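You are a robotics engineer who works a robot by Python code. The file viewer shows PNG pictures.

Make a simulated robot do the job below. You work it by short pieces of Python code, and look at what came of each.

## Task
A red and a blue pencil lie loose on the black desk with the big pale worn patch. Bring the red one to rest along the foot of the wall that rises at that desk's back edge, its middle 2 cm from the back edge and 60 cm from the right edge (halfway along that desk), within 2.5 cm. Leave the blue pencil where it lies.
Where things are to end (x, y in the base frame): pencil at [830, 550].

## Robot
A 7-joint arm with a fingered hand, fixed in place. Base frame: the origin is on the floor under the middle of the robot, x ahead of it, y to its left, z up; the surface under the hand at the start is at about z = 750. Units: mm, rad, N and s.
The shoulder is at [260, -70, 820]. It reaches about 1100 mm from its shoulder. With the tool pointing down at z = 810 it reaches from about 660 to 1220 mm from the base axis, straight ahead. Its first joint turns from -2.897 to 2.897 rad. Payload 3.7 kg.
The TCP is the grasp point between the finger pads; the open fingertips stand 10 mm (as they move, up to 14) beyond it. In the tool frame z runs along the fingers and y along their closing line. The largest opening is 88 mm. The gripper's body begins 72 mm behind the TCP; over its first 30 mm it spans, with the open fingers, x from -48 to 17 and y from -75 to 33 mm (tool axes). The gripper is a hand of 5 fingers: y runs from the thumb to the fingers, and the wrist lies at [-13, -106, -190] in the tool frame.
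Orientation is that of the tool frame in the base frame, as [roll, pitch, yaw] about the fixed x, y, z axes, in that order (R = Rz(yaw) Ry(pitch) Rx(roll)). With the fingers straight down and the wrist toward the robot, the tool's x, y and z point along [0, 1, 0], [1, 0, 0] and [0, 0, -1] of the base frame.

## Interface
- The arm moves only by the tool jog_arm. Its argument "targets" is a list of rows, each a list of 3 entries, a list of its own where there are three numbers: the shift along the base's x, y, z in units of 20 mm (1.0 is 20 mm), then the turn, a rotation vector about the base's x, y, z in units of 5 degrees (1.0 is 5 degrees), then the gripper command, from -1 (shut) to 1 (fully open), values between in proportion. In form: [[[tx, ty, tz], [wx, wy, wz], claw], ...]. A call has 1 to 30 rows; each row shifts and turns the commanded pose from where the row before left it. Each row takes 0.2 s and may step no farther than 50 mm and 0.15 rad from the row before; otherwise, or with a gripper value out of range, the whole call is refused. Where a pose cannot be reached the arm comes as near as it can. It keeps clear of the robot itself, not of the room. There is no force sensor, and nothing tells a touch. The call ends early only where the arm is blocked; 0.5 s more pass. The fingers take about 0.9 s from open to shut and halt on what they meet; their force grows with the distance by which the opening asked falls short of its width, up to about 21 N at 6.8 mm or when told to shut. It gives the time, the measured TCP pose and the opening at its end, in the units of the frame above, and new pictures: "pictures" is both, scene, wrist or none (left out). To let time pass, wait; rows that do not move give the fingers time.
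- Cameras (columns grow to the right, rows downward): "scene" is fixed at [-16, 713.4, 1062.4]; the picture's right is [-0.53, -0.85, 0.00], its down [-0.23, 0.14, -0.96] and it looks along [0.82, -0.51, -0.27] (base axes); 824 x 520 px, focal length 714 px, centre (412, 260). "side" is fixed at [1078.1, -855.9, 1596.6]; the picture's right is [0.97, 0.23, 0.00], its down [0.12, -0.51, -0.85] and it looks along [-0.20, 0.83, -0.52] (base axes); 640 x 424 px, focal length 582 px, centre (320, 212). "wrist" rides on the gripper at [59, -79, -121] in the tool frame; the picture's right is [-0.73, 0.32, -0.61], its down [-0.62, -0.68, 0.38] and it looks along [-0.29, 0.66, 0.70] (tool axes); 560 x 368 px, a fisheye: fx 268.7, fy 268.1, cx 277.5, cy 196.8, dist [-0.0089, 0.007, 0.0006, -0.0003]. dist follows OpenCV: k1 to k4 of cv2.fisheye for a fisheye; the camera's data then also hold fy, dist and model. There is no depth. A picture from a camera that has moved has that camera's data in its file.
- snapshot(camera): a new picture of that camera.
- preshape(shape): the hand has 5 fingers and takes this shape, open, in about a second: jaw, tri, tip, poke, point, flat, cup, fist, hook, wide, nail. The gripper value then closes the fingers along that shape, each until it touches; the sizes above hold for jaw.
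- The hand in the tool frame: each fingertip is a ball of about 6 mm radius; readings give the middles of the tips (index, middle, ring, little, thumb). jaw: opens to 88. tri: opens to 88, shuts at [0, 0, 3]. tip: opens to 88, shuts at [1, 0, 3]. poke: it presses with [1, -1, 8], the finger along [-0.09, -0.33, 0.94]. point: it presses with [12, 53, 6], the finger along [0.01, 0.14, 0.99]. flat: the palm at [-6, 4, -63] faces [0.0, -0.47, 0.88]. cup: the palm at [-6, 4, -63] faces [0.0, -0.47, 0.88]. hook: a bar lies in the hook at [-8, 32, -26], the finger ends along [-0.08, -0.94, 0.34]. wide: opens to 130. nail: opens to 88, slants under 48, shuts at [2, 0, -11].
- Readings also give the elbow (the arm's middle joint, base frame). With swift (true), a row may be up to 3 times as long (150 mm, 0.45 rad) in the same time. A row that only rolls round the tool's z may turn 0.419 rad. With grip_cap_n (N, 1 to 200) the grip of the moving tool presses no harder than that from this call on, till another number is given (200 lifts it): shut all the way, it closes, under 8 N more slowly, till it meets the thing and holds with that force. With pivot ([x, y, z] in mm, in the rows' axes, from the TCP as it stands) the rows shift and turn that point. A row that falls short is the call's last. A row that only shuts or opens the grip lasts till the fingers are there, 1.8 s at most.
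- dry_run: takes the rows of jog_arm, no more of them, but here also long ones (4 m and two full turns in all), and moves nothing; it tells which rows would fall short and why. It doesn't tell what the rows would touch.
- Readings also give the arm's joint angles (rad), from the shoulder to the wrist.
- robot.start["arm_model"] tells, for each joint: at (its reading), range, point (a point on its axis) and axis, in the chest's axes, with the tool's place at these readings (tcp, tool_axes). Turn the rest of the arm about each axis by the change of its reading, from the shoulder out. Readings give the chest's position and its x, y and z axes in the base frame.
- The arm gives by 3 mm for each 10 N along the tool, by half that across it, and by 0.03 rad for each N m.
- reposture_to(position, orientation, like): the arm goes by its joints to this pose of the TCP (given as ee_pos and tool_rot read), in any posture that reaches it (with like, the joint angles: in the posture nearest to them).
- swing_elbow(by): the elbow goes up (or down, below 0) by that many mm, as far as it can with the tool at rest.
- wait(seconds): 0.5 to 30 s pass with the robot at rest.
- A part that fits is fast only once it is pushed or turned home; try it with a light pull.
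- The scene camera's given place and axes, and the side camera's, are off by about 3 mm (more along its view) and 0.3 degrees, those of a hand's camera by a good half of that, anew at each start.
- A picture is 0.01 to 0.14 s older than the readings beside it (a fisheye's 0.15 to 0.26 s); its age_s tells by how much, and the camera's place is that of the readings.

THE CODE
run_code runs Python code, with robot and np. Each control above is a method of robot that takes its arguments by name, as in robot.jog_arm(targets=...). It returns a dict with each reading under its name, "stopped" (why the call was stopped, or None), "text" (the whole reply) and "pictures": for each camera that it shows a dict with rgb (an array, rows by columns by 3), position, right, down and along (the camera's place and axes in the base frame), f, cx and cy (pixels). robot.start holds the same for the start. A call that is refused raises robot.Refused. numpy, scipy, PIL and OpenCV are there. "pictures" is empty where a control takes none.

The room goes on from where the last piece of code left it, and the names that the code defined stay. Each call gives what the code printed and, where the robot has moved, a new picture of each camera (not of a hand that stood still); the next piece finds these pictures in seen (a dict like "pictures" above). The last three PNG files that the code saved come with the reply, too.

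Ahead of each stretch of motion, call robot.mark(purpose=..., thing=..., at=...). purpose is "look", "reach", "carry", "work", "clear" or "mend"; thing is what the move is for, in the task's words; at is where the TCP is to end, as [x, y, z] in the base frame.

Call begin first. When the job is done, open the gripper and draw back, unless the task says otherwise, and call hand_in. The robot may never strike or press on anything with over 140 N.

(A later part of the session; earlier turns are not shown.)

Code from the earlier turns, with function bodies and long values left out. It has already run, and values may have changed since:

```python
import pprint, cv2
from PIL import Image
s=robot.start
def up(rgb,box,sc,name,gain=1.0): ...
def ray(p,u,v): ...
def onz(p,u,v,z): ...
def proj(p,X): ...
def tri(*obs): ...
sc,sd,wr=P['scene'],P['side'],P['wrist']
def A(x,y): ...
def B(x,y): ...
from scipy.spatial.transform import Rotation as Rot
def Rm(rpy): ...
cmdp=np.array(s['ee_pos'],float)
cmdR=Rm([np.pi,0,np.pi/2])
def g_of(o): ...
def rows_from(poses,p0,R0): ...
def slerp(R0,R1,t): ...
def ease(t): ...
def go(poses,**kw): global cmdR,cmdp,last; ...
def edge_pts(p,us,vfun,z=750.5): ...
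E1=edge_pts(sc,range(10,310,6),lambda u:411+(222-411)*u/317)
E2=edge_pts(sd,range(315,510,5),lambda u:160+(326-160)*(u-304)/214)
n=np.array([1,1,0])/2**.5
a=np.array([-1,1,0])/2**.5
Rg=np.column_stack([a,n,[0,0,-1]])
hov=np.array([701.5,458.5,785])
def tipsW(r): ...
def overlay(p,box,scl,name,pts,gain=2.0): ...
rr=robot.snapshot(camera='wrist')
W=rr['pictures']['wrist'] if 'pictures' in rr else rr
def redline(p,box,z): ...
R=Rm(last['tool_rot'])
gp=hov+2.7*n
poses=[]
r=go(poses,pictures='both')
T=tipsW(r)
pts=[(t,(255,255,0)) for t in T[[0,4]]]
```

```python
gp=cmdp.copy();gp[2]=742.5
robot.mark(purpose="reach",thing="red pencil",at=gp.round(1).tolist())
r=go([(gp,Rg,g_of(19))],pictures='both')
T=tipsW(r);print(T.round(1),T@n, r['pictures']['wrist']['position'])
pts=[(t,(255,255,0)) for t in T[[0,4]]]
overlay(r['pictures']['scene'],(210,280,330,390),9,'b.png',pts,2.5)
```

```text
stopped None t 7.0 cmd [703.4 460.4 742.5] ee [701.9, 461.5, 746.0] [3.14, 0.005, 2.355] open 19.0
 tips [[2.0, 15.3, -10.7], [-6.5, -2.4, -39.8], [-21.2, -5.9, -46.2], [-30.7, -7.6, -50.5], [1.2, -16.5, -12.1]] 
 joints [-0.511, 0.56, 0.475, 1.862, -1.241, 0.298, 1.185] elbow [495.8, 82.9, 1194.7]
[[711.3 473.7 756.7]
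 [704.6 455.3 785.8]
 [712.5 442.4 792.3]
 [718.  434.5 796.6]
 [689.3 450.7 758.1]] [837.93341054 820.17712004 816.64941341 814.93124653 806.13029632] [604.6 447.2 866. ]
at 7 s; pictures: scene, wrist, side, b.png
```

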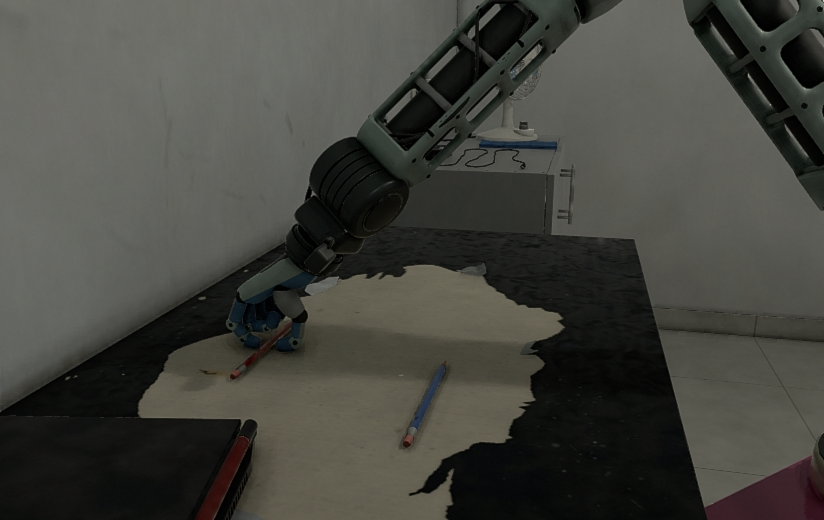

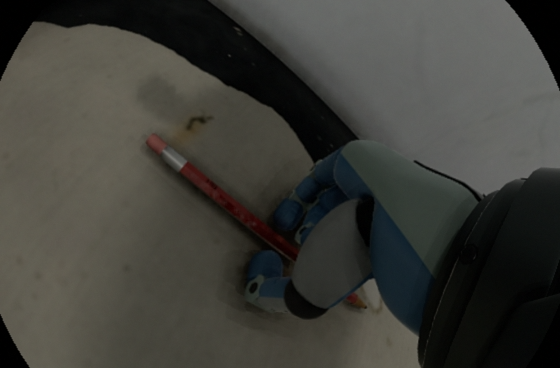

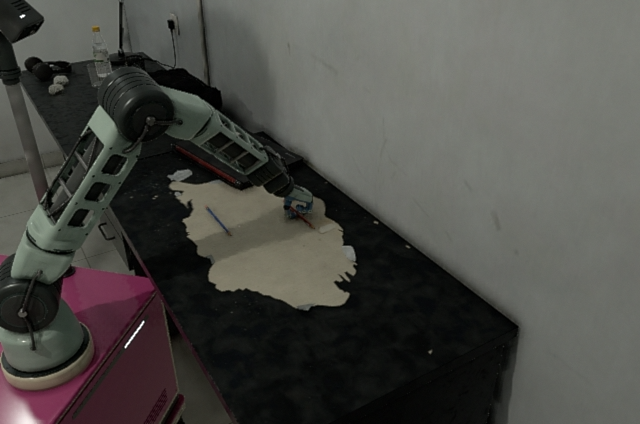

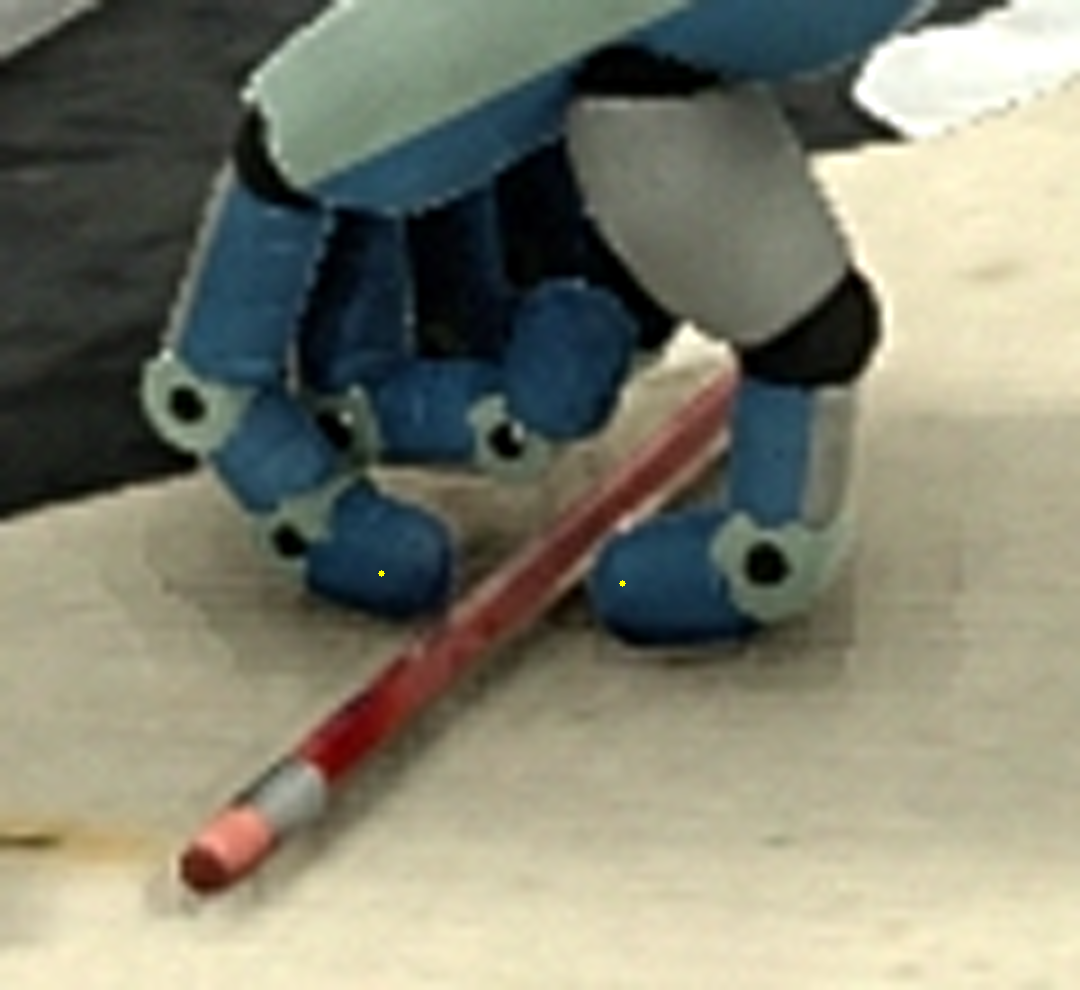

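```python
robot.mark(purpose="reach",thing="red pencil",at=gp.round(1).tolist())
r=go([(gp,Rg,-1)],grip_cap_n=5,pictures='both')
overlay(r['pictures']['scene'],(210,280,330,390),9,'a.png',[],2.5)
if 3<r['opening']<11:
    robot.mark(purpose="carry",thing="red pencil",at=(gp+[0,0,32]).round(1).tolist())
    r=go([(gp+[0,0,8*i],Rg,-1) for i in range(1,5)],pictures='both')
    overlay(r['pictures']['scene'],(210,255,330,375),9,'b.png',[],2.5)
overlay(r['pictures']['wrist'],(130,110,390,340),4,'c.png',[])
```

```text
stopped None t 7.7 cmd [703.4 460.4 742.5] ee [701.7, 461.8, 745.8] [3.14, 0.003, 2.355] open 8.9
 tips [[3.6, 7.1, -11.5], [-6.5, -2.4, -39.8], [-21.2, -5.9, -46.2], [-30.7, -7.6, -50.5], [2.1, -11.3, -12.0]] 
 joints [-0.513, 0.56, 0.473, 1.862, -1.241, 0.297, 1.185] elbow [495.8, 82.9, 1194.7]
stopped None t 9.0 cmd [703.4 460.4 774.5] ee [703.0, 460.6, 777.0] [3.141, 0.005, 2.355] open 0.1
 tips [[3.9, 2.8, -10.0], [-6.6, -2.4, -41.5], [-21.3, -6.0, -47.1], [-30.0, -7.5, -53.3], [1.9, -5.2, -12.5]] 
 joints [-0.445, 0.536, 0.565, 1.838, -1.122, 0.356, 1.051] elbow [495.0, 66.0, 1204.1]
at 9 s; pictures: scene, wrist, side, a.png, b.png, c.png
```

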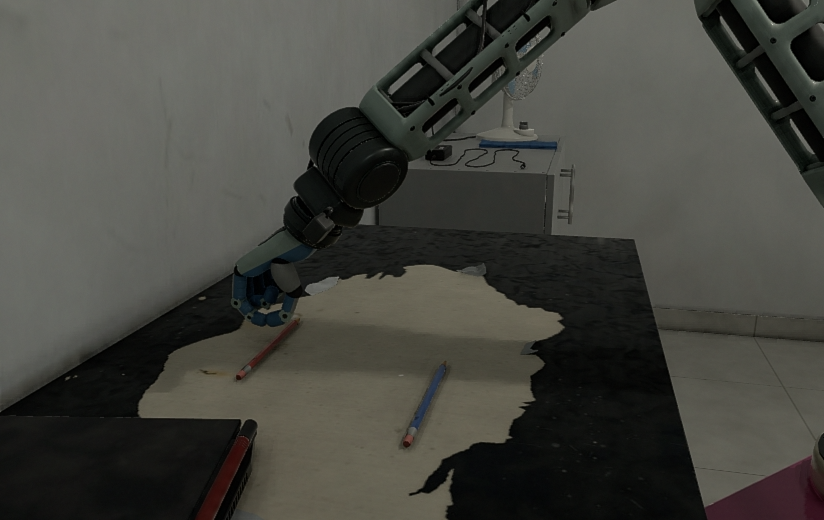

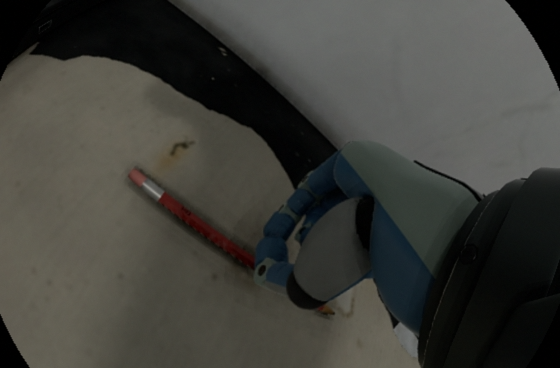

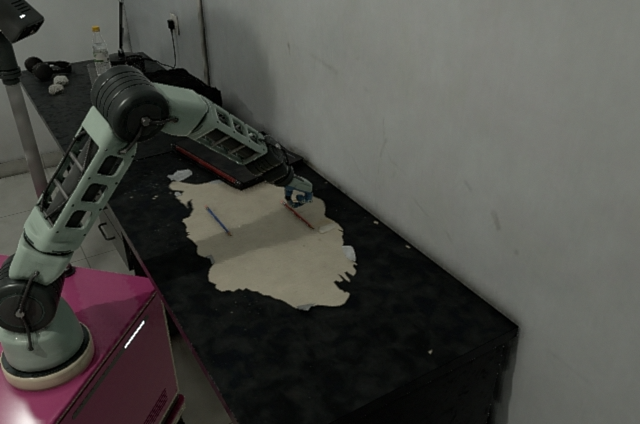

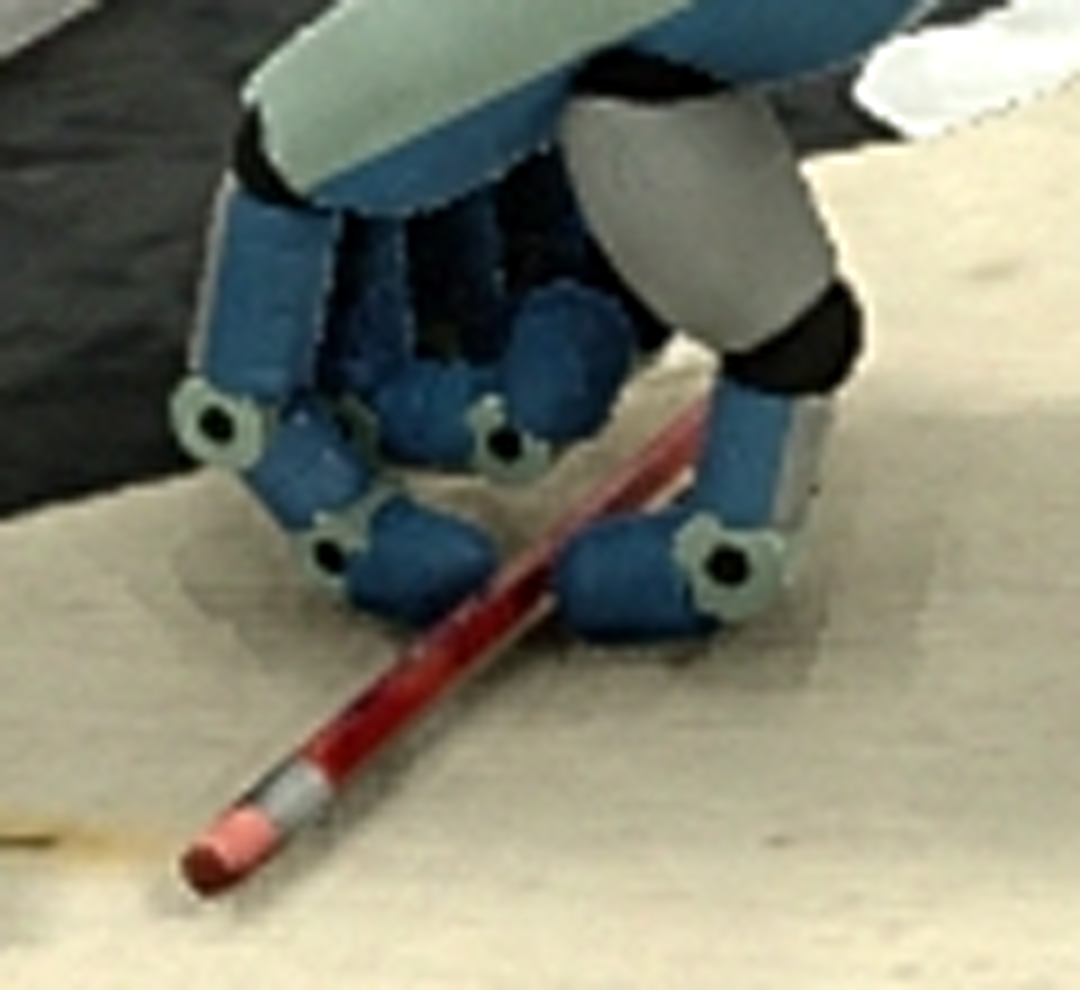

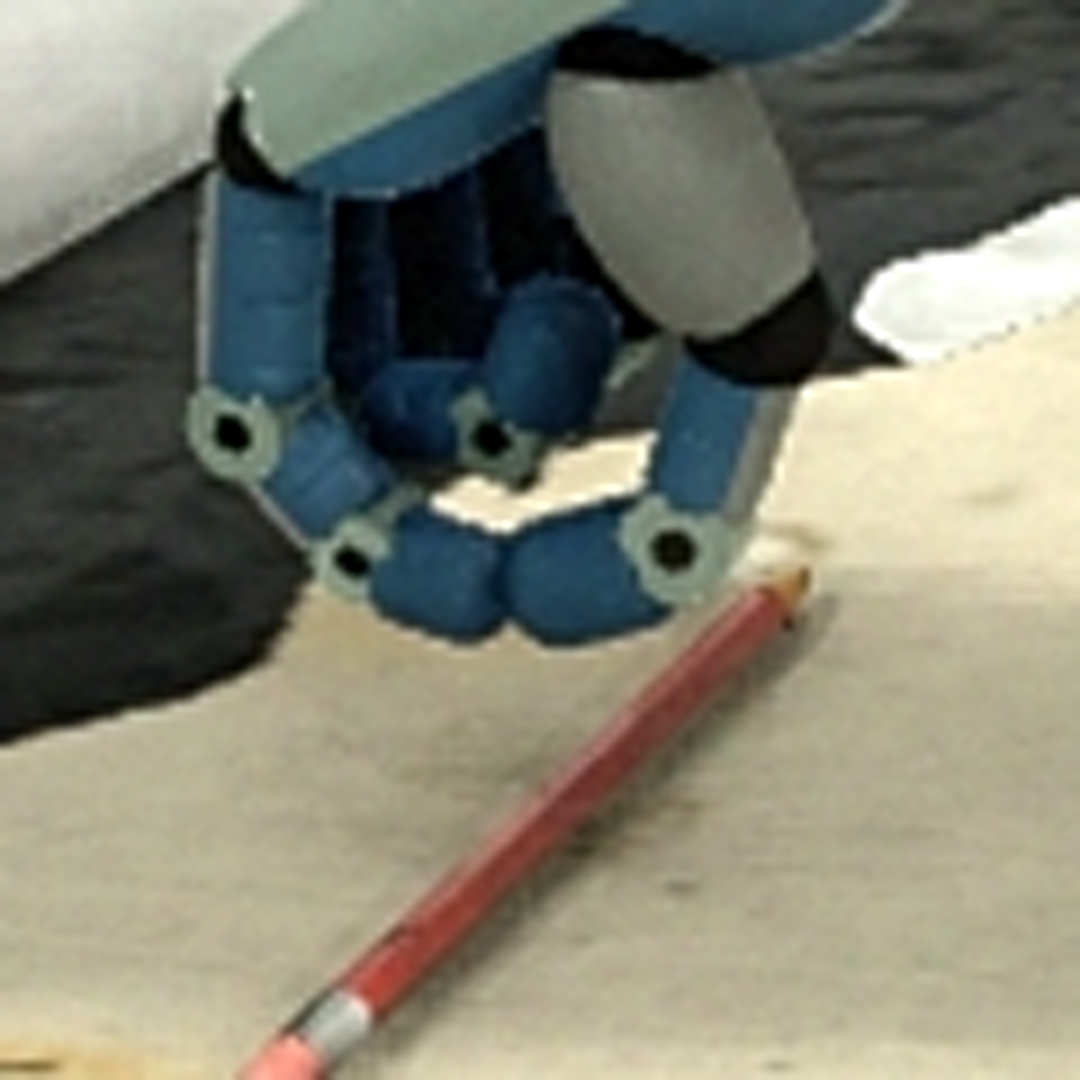

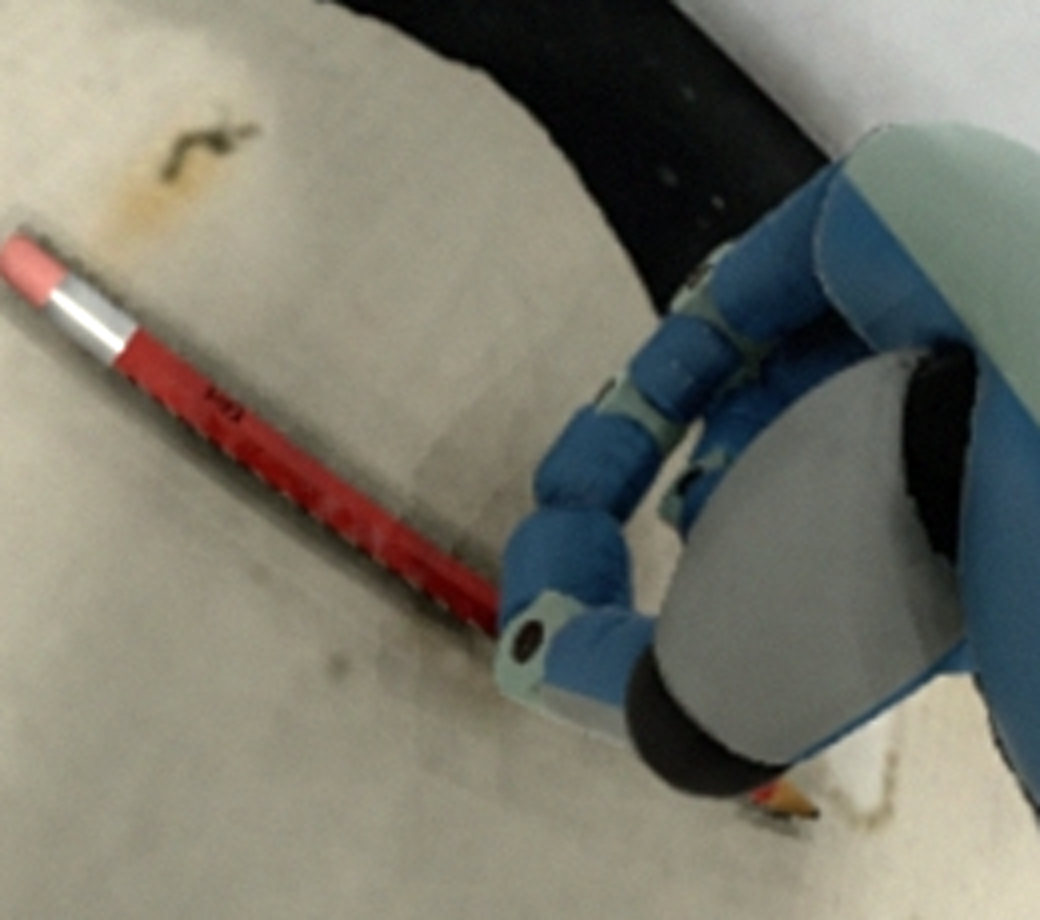

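```python
S=seen
for nm,p,box in (('wr',S['wrist'],(120,160,260,275)),('sc',S['scene'],(220,310,310,385)),('sd',S['side'],(275,195,320,235))):
    Q=redline(p,box,754.5);f=np.polyfit(Q@a,Q@n,1)
    print(nm,len(Q),'a range',(Q@a).min().round(1),(Q@a).max().round(1),'n at mid',np.polyval(f,-171).round(1),'ang',np.degrees(f[0]).round(1))
# ends in the wrist picture
for nm,uv in (('eraser',(130+5/4,110+250/4)),('tip',(130+818/4,110+815/4))):
    X=onz(S['wrist'],*uv,753.7);print(nm,X.round(1),X@n,X@a)
# outer edge of the index knuckle, in the plane through the fingertips
o,d=ray(S['scene'],210+188/9,255+432/9);T=tipsW(last)
for da in (0,8):
    X=o+d*((T[0]@a+da)-o@a)/(d@a);print('knuckle ahead of TCP',((X-last['ee_pos'])@n).round(1),'above tips',(X[2]-T[0][2]).round(1))
print('goal n,a',np.array([830,550,0])@n,np.array([830,550,0])@a,'edge n',(E1@n[:2]).mean(),(E2@n[:2]).mean())
up(s['pictures']['scene']['rgb'],(510,40,660,180),7,'a.png',2.5)
up(S['scene']['rgb'],(200,280,330,390),8,'b.png',2.2)
```

```text
wr 1300 a range -176.2 -83.5 n at mid 820.6 ang -2.6
sc 272 a range -250.7 -87.8 n at mid 816.7 ang -1.6
sd 41 a range -239.0 -110.7 n at mid 815.4 ang -0.9
eraser [636.7 519.6 753.7] 817.6260503157582 -82.8416878972069
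tip [764.6 398.5 753.7] 822.4967684575705 -258.86357246951286
knuckle ahead of TCP 37.1 above tips 15.6
knuckle ahead of TCP 32.8 above tips 18.7
goal n,a 975.8073580374355 -197.9898987322333 edge n 997.6346091718498 995.8843997997884
at 9 s; pictures: a.png, b.png
```

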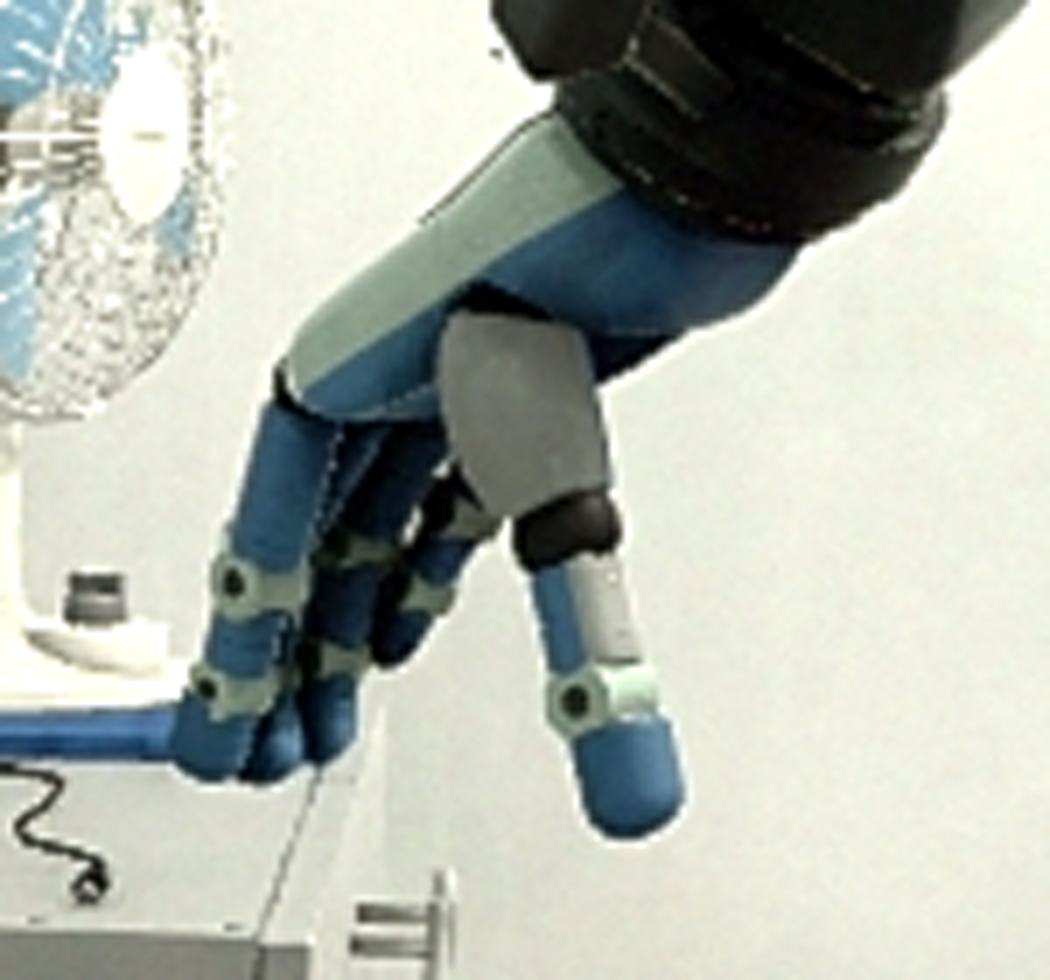

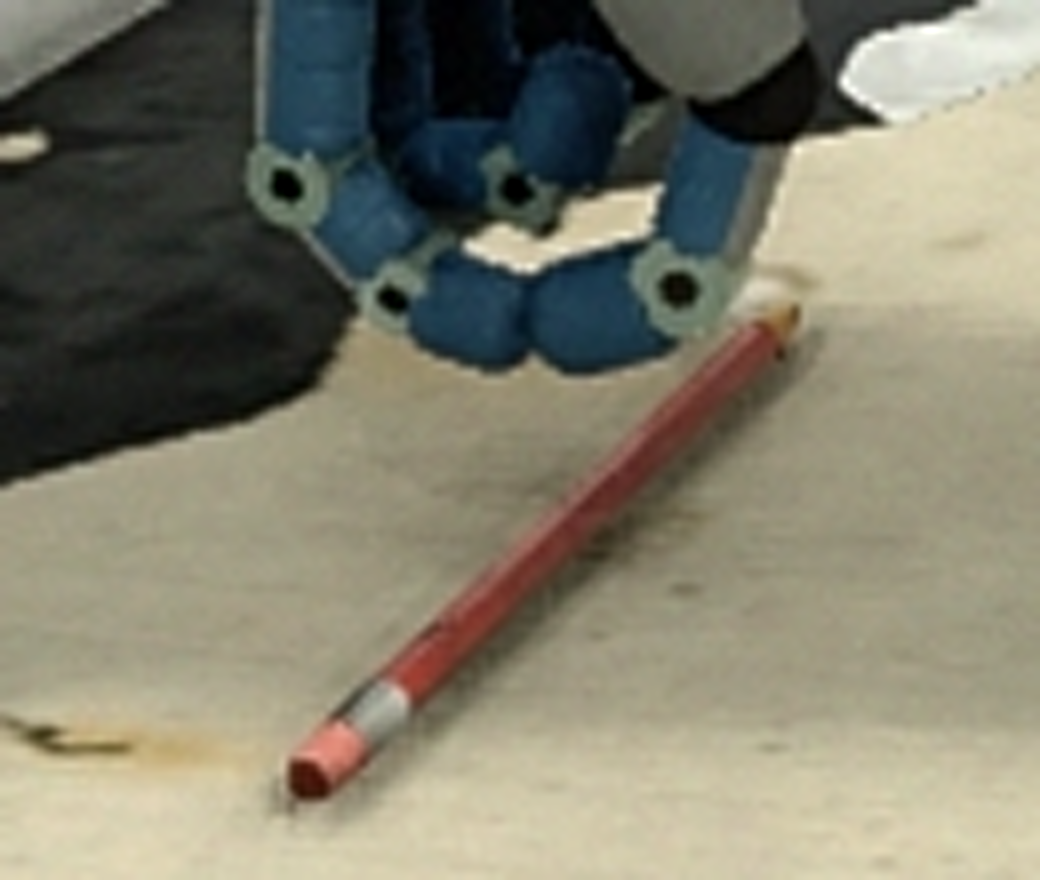

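```python
Z=np.array([0,0,1.])
tipsJ=np.array(s['fingertips'])
Rp=Rot.from_rotvec(a*np.radians(3)).as_matrix()@Rot.from_rotvec(n*np.radians(5)).as_matrix()@Rg
rel=tipsJ@Rp.T
print('tips n,a,z',np.column_stack([rel@n,rel@a,rel[:,2]]).round(1))
assert abs(rel[0,2]-rel[2,2])<1 and rel[4,2]>rel[1,2]+3
mid=tipsJ[1]
def pose_mid(nn,aa,zz,R=None):
    R=Rp if R is None else R
    return nn*n+aa*a+zz*Z-R@mid
m0=cmdp+cmdR@mid; print(m0@n,m0@a,m0[2])
way=[(864,-178,775,.15),(847,-175,777,.4),(828,-172,776,.65),(811,-170,773,.85),(800,-169,767,1),(796,-169,760.5,1),(796,-169,756.5,1)]
poses=[(pose_mid(x,y,z,slerp(Rg,Rp,k)),slerp(Rg,Rp,k),1) for x,y,z,k in way]
print(robot.dry_run(targets=rows_from(poses+[(pose_mid(966,-198,756.5),Rp,1)],cmdp,cmdR))['text'])
robot.mark(purpose="mend",thing="red pencil",at=poses[-1][0].round(1).tolist())
r=robot.preshape(shape='jaw');print(r['opening'],r['fingertips'])
r=go(poses,pictures='both')
T=tipsW(r);print(np.column_stack([T@n,T@a,T[:,2]]).round(1))
overlay(r['pictures']['scene'],(210,260,390,390),6,'a.png',[(t,(255,255,0)) for t in T],2.5)
overlay(r['pictures']['wrist'],(130,80,390,300),4,'b.png',[(t,(255,255,0)) for t in T])
```

```text
tips n,a,z [[ 49.2   4.9  -4.5]
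 [ 50.   -9.   -5.2]
 [ 49.9 -23.7  -4.2]
 [ 48.3 -37.4  10.4]
 [-49.4   0.3   0.7]]
873.143866176395 -181.026947828331 772.7
every row is in reach
fingertips at the last pose, as now bent (base frame): [[781.0, 519.0, 773.0], [787.0, 506.0, 803.0], [796.0, 494.0, 809.0], [802.0, 487.0, 813.0], [776.0, 511.0, 775.0]]
81.1 [[3.6, 44.3, 3.8], [-10.4, 45.7, 4.1], [-21.8, 45.7, 2.4], [-36.4, 38.5, -11.8], [-0.5, -47.3, 1.8]]
stopped None t 12.7 cmd [640.6 414.4 761.7] ee [639.5, 413.0, 763.8] [-3.087, -0.087, 2.351] open 82.7
 tips [[5.7, 48.7, 2.1], [-9.3, 49.3, 3.1], [-23.5, 50.4, 0.6], [-36.4, 48.5, -17.2], [-0.1, -49.6, 0.0]] 
 joints [-0.396, 0.431, 0.585, 2.04, -1.049, 0.241, 1.08] elbow [459.2, 40.5, 1227.7]
[[ 792.8 -154.3  759.6]
 [ 793.2 -169.2  757.2]
 [ 794.4 -183.5  758.4]
 [ 793.4 -197.9  775.1]
 [ 694.7 -160.2  766.5]]
at 13 s; pictures: scene, wrist, side, a.png, b.png
```

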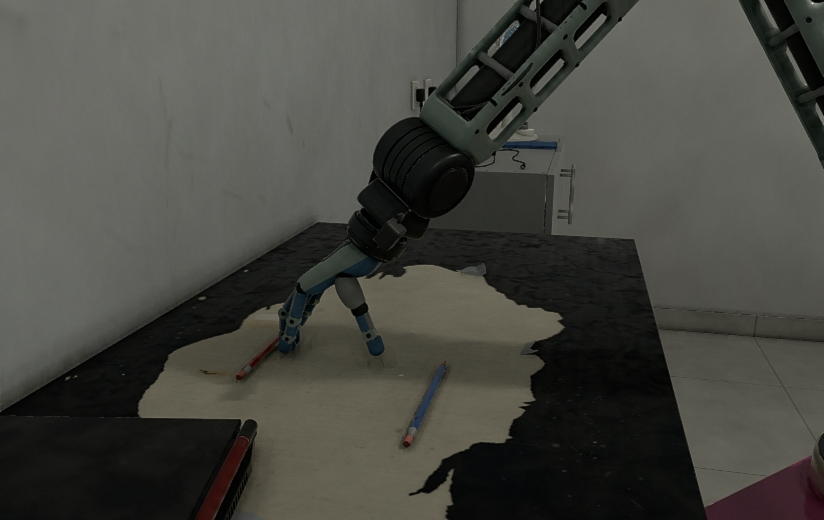

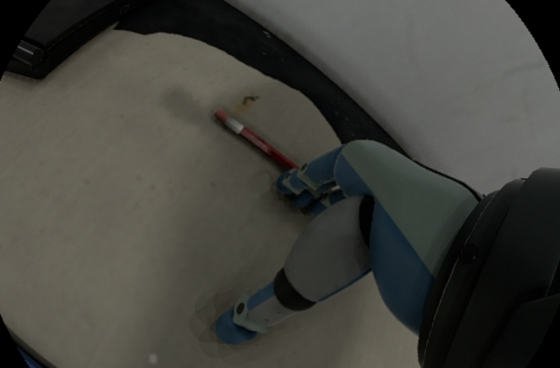

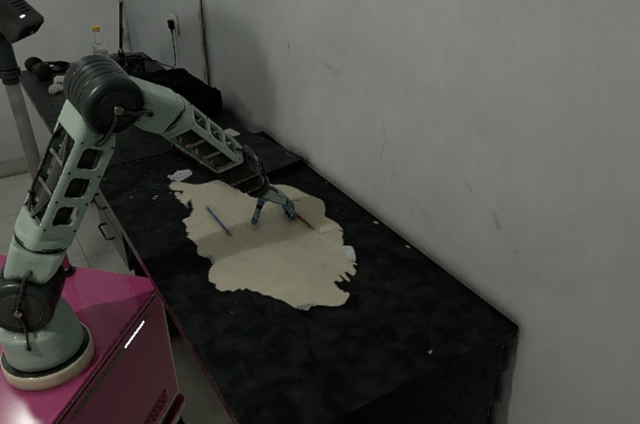

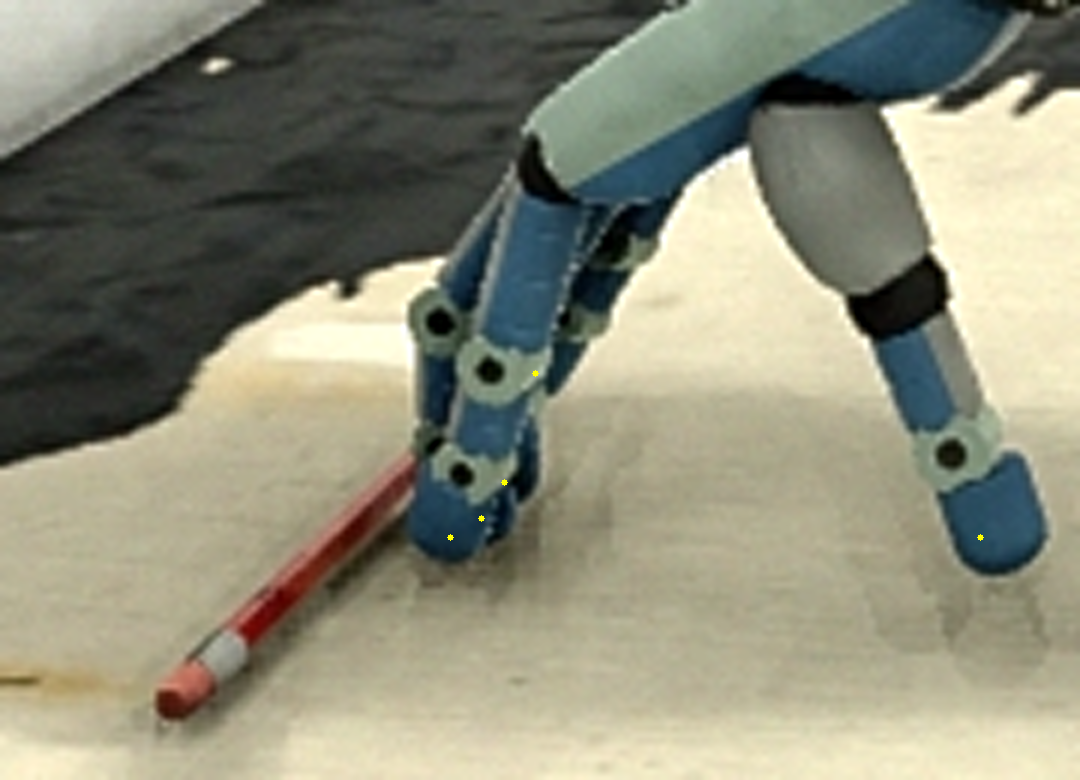

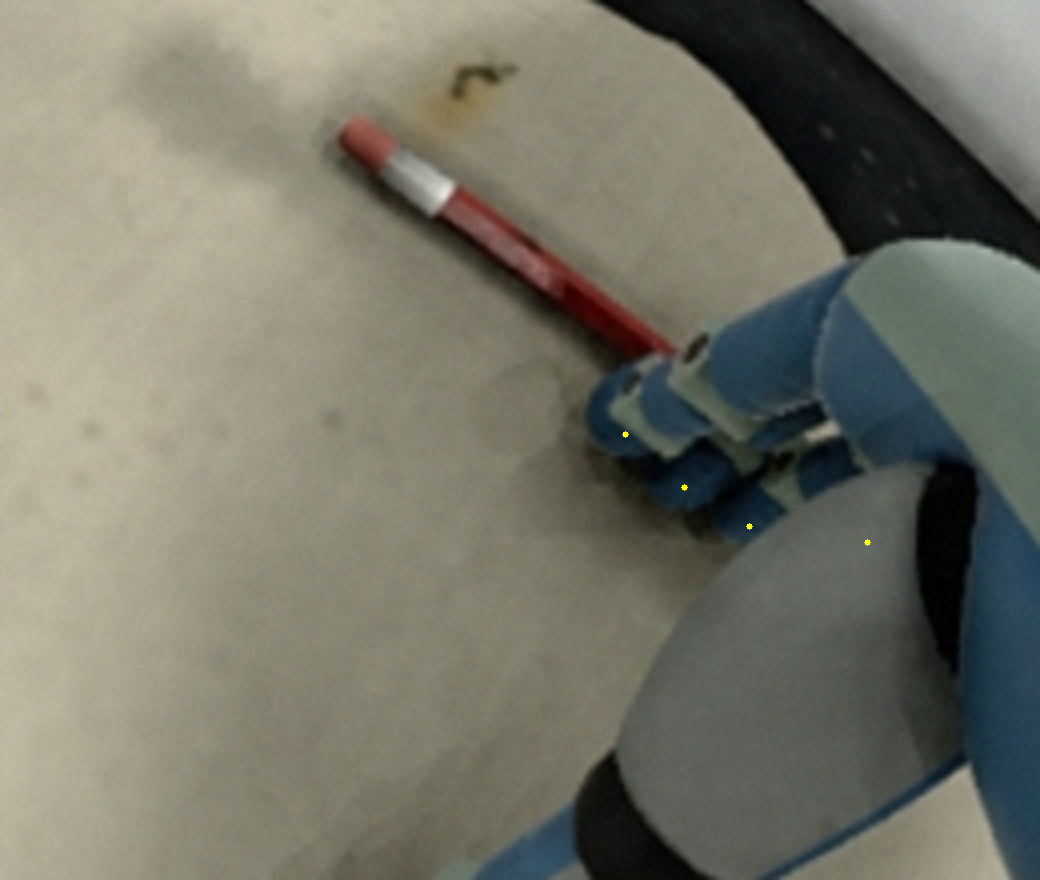

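```python
def a_of(x): return -169-27*np.clip((x-808)/(967-808),0,1)
xs=[803,811,821,833,846,859,871,881,888]
poses=[(pose_mid(x,a_of(x),756.0),Rp,1) for x in xs]
robot.mark(purpose="carry",thing="red pencil",at=pose_mid(967,-196,756).round(1).tolist())
r=go(poses,pictures='both')
T=tipsW(r);print(np.column_stack([T@n,T@a,T[:,2]]).round(1))
overlay(r['pictures']['scene'],(120,250,330,400),5,'a.png',[(t,(255,255,0)) for t in T],2.5)
overlay(r['pictures']['wrist'],(160,60,420,280),4,'b.png',[(t,(255,255,0)) for t in T])
for nm,p,box in (('wr',r['pictures']['wrist'],(170,90,330,200)),('sc',r['pictures']['scene'],(130,290,300,390))):
    Q=redline(p,box,754.5);f=np.polyfit(Q@a,Q@n,1)
    print(nm,len(Q),'a range',(Q@a).min().round(1),(Q@a).max().round(1),'n at mid',np.polyval(f,-184).round(1),'ang',np.degrees(f[0]).round(1))
```

```text
stopped None t 14.8 cmd [715.3 469.8 761.2] ee [714.5, 469.3, 762.7] [-3.094, -0.085, 2.353] open 82.4
 tips [[5.7, 48.7, 2.1], [-9.7, 49.2, 3.1], [-23.5, 50.4, 0.6], [-36.4, 48.5, -17.2], [-0.4, -50.9, 1.3]] 
 joints [-0.347, 0.623, 0.677, 1.777, -0.998, 0.38, 0.913] elbow [532.7, 56.2, 1178.2]
[[ 885.6 -167.5  758.8]
 [ 886.  -182.7  756.5]
 [ 887.3 -196.7  757.7]
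 [ 886.2 -211.1  774.4]
 [ 786.2 -173.7  763.8]]
wr 612 a range -161.2 -81.2 n at mid 902.1 ang -2.9
sc 151 a range -249.9 -86.3 n at mid 897.8 ang -1.1
at 15 s; pictures: scene, wrist, side, a.png, b.png
```

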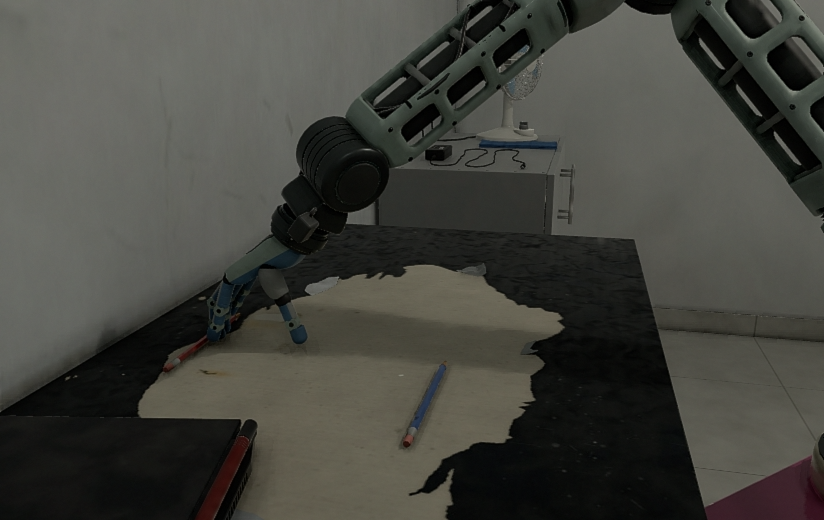

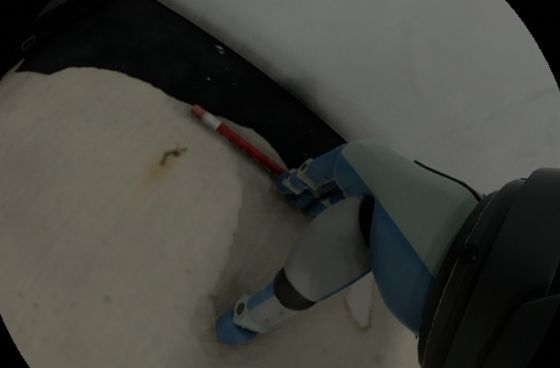

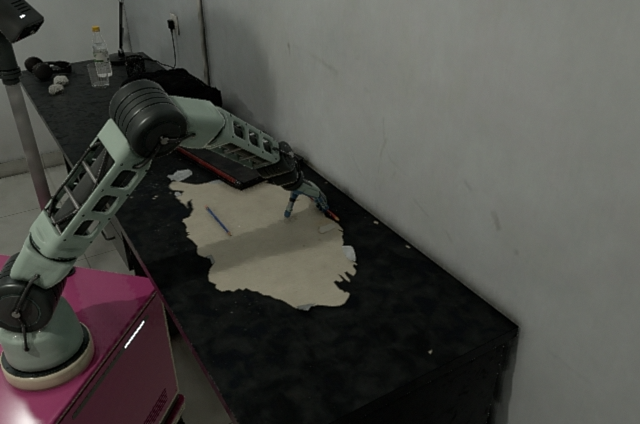

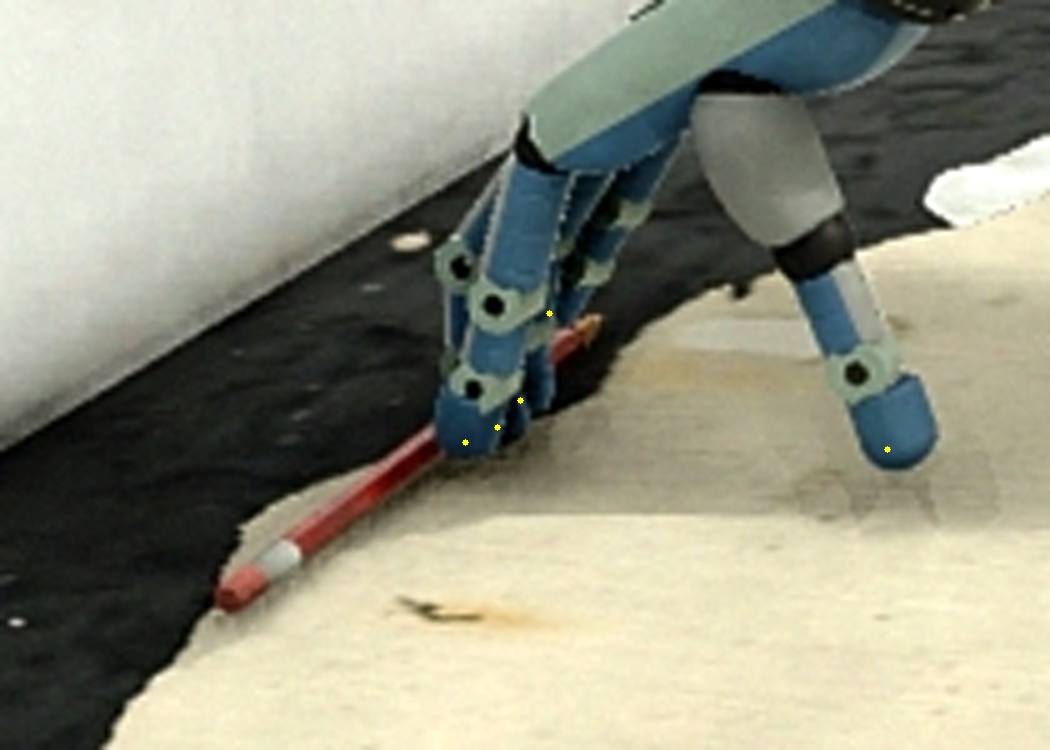

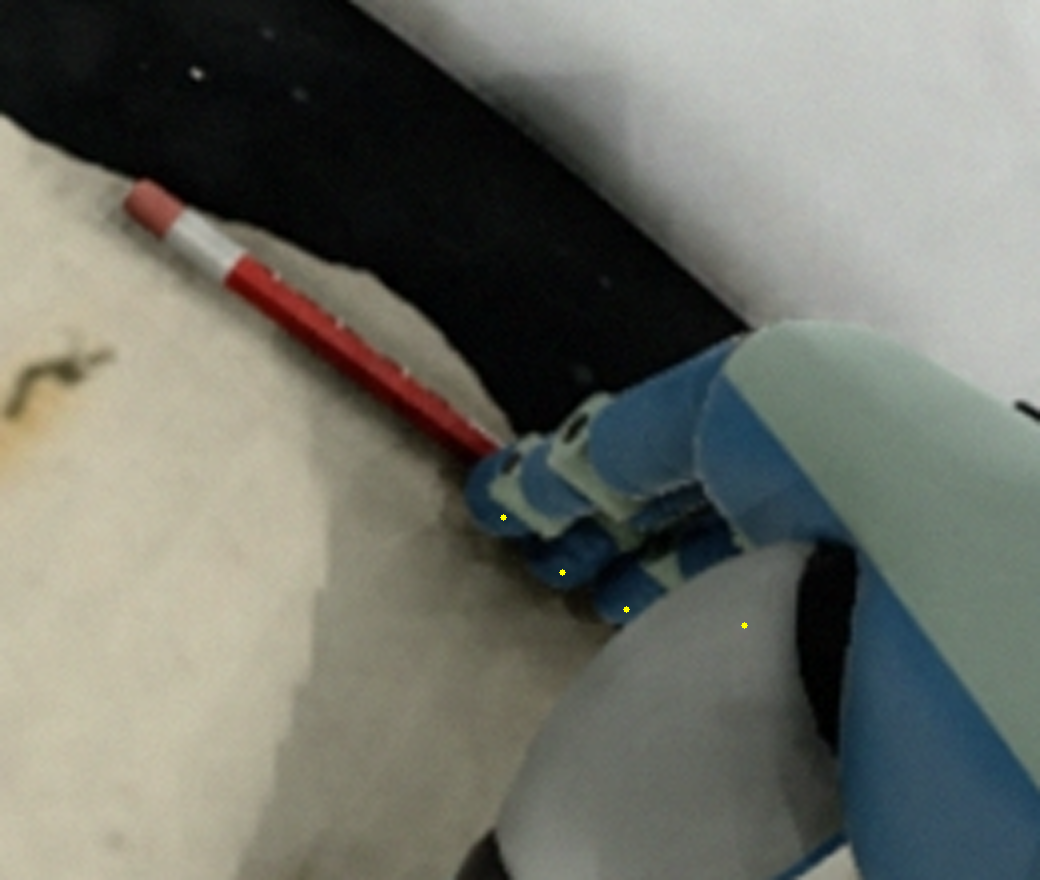

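```python
xs=[896,907,919,931,942,951,958,962.5,965.5]
a0=a_of(888)
poses=[(pose_mid(x,a0+(-169-a0)*(x-888)/(965.5-888),756.0),Rp,1) for x in xs]
robot.mark(purpose="carry",thing="red pencil",at=poses[-1][0].round(1).tolist())
r=go(poses,pictures='both')
T=tipsW(r);print(np.column_stack([T@n,T@a,T[:,2]]).round(1))
overlay(r['pictures']['scene'],(70,240,280,390),5,'a.png',[(t,(255,255,0)) for t in T],2.5)
overlay(r['pictures']['wrist'],(160,60,420,280),4,'b.png',[(t,(255,255,0)) for t in T])
for nm,p,box in (('wr',r['pictures']['wrist'],(170,90,330,200)),('sc',r['pictures']['scene'],(70,280,260,390))):
    Q=redline(p,box,754.5);f=np.polyfit(Q@a,Q@n,1)
    print(nm,len(Q),'a range',(Q@a).min().round(1),(Q@a).max().round(1),'n at mid',np.polyval(f,-171).round(1),'ang',np.degrees(f[0]).round(1))
```

```text
stopped None t 17.2 cmd [760.5 534.2 761.2] ee [761.0, 533.5, 763.1] [-3.091, -0.087, 2.348] open 83.2
 tips [[5.7, 48.7, 2.1], [-8.7, 49.8, 4.2], [-23.5, 50.4, 0.6], [-36.4, 48.5, -17.2], [-0.4, -50.9, 1.3]] 
 joints [-0.407, 0.777, 0.705, 1.515, -0.949, 0.513, 0.791] elbow [569.0, 91.8, 1132.3]
[[ 963.9 -155.2  759.1]
 [ 964.8 -169.4  755.7]
 [ 965.5 -184.4  757.9]
 [ 964.3 -198.8  774.6]
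 [ 864.4 -161.   764.3]]
wr 510 a range -149.5 -78.3 n at mid 978.6 ang -3.7
sc 148 a range -247.4 -84.2 n at mid 974.0 ang -1.6
at 17 s; pictures: scene, wrist, side, a.png, b.png
```

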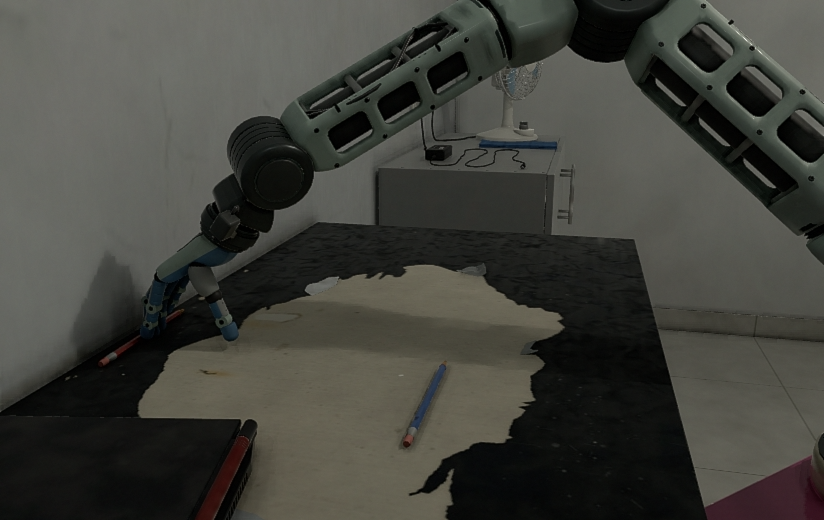

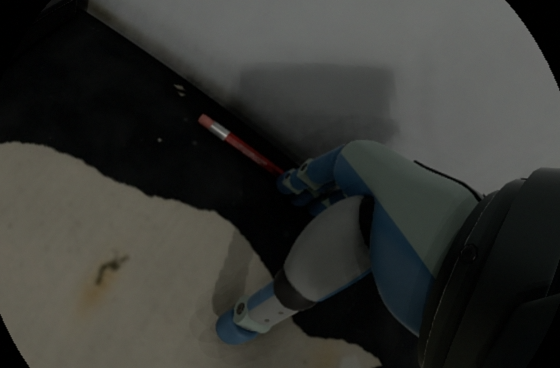

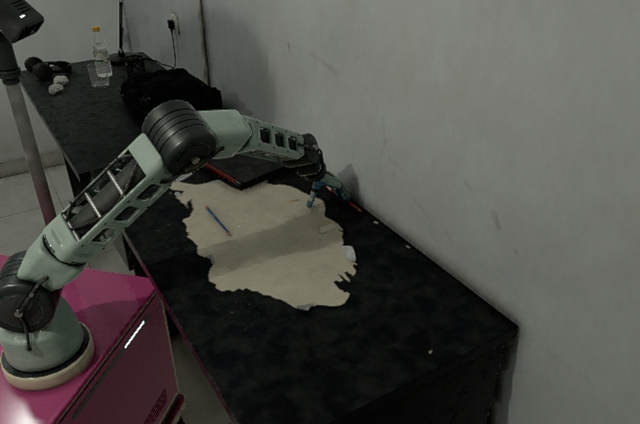

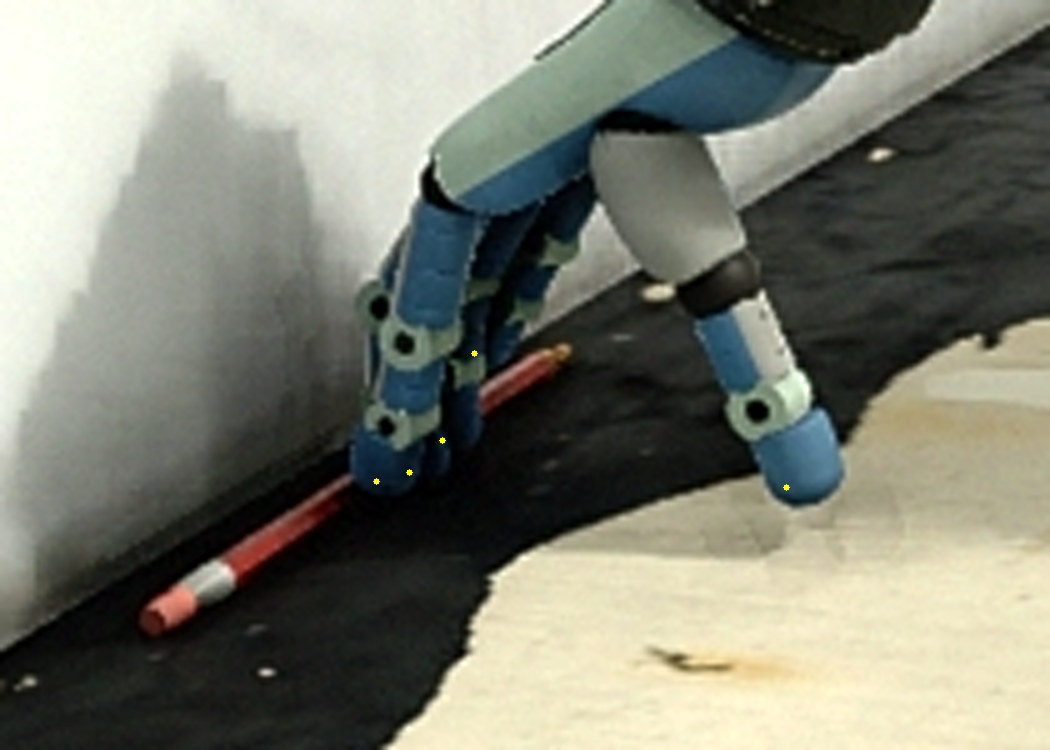

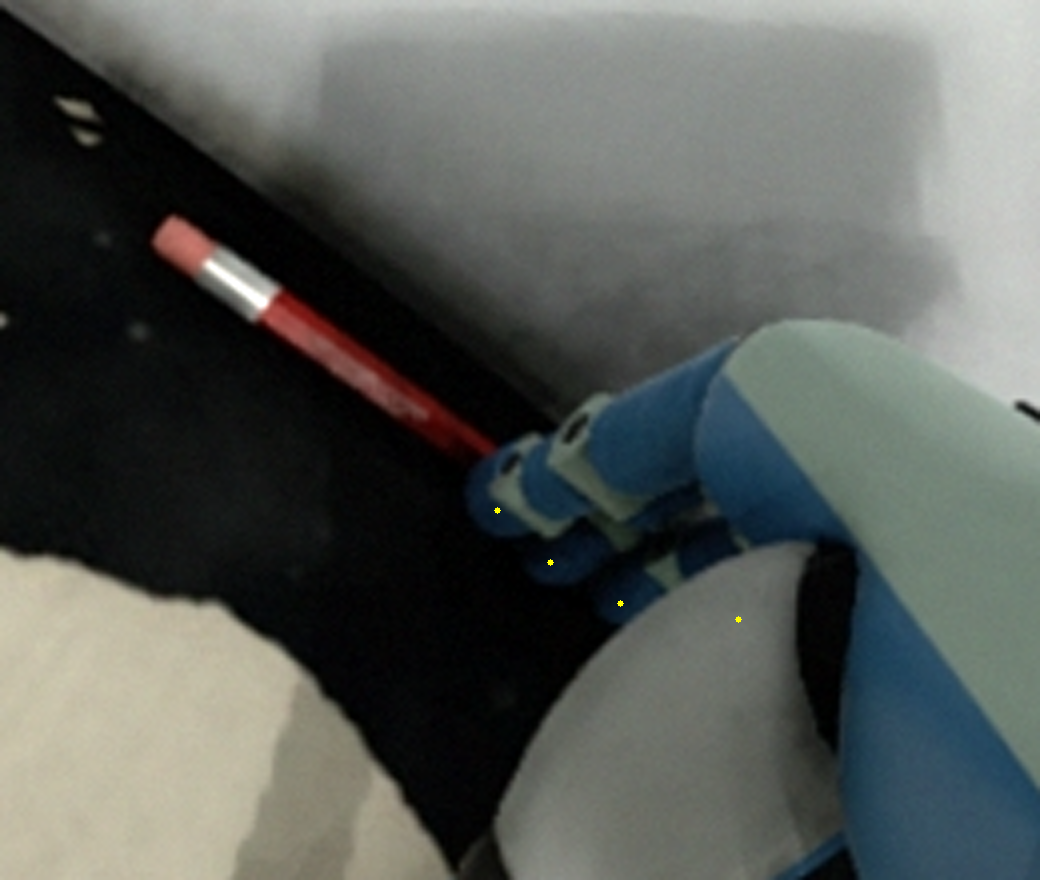

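```python
p1,p2=r['pictures']['scene'],r['pictures']['wrist']
e_sc=(70+(152+.5)/5-.5,240+(623+.5)/5-.5); e_wr=(160+(163+.5)/4-.5,60+(229+.5)/4-.5)
X,res=tri((p1,*e_sc),(p2,*e_wr));print('eraser',X,res,X@n,X@a)
for p,e in((p1,e_sc),(p2,e_wr)):
    X=onz(p,*e,754.5);print(X@n,X@a)
Rq=Rot.from_rotvec(a*np.radians(2.5)).as_matrix()@Rot.from_rotvec(n*np.radians(7.5)).as_matrix()@Rg
way=[(958,-166),(952,-153),(950,-132),(950,-108),(950,-85),(952,-66),(958,-54),(966,-49),(971,-50)]
poses=[]
for i,(x,y) in enumerate(way):
    R=slerp(Rp,Rq,min(1,(i+1)/6));zz=756+[1,2,3,3,3,2.5,1.5,.5,0][i]
    poses.append((pose_mid(x,y,zz,R),R,1))
print(robot.dry_run(targets=rows_from(poses,cmdp,cmdR))['text'])
robot.mark(purpose="reach",thing="red pencil",at=poses[-1][0].round(1).tolist())
r=go(poses,pictures='both')
T=tipsW(r);print(np.column_stack([T@n,T@a,T[:,2]]).round(1))
overlay(r['pictures']['scene'],(20,260,230,410),5,'a.png',[(t,(255,255,0)) for t in T],2.5)
overlay(r['pictures']['wrist'],(240,120,420,280),6,'b.png',[(t,(255,255,0)) for t in T],3)
```

```text
eraser [741.9 628.6 756.9] [1.4, 1.4] 969.0898436161633 -80.11519830843578
970.269189736637 -83.04932007952024
973.2087364389222 -79.02042897815019
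every row is in reach
fingertips at the last pose, as now bent (base frame): [[710.0, 660.0, 759.0], [720.0, 651.0, 755.0], [731.0, 641.0, 757.0], [741.0, 630.0, 772.0], [643.0, 586.0, 763.0]]
stopped None t 19.5 cmd [680.3 622.2 761.2] ee [679.9, 621.5, 762.5] [-3.103, -0.127, 2.348] open 83.0
 tips [[5.7, 48.7, 2.1], [-8.6, 48.1, 3.9], [-23.5, 50.4, 0.6], [-36.4, 48.5, -17.2], [-0.4, -50.9, 1.3]] 
 joints [-0.613, 0.803, 0.656, 1.442, -0.988, 0.545, 0.969] elbow [538.6, 155.3, 1117.5]
[[968.9 -35.5 759.3]
 [968.1 -49.5 755.7]
 [970.4 -64.7 757. ]
 [969.  -79.7 773.1]
 [869.3 -41.4 763.1]]
at 19 s; pictures: scene, wrist, side, a.png, b.png
```

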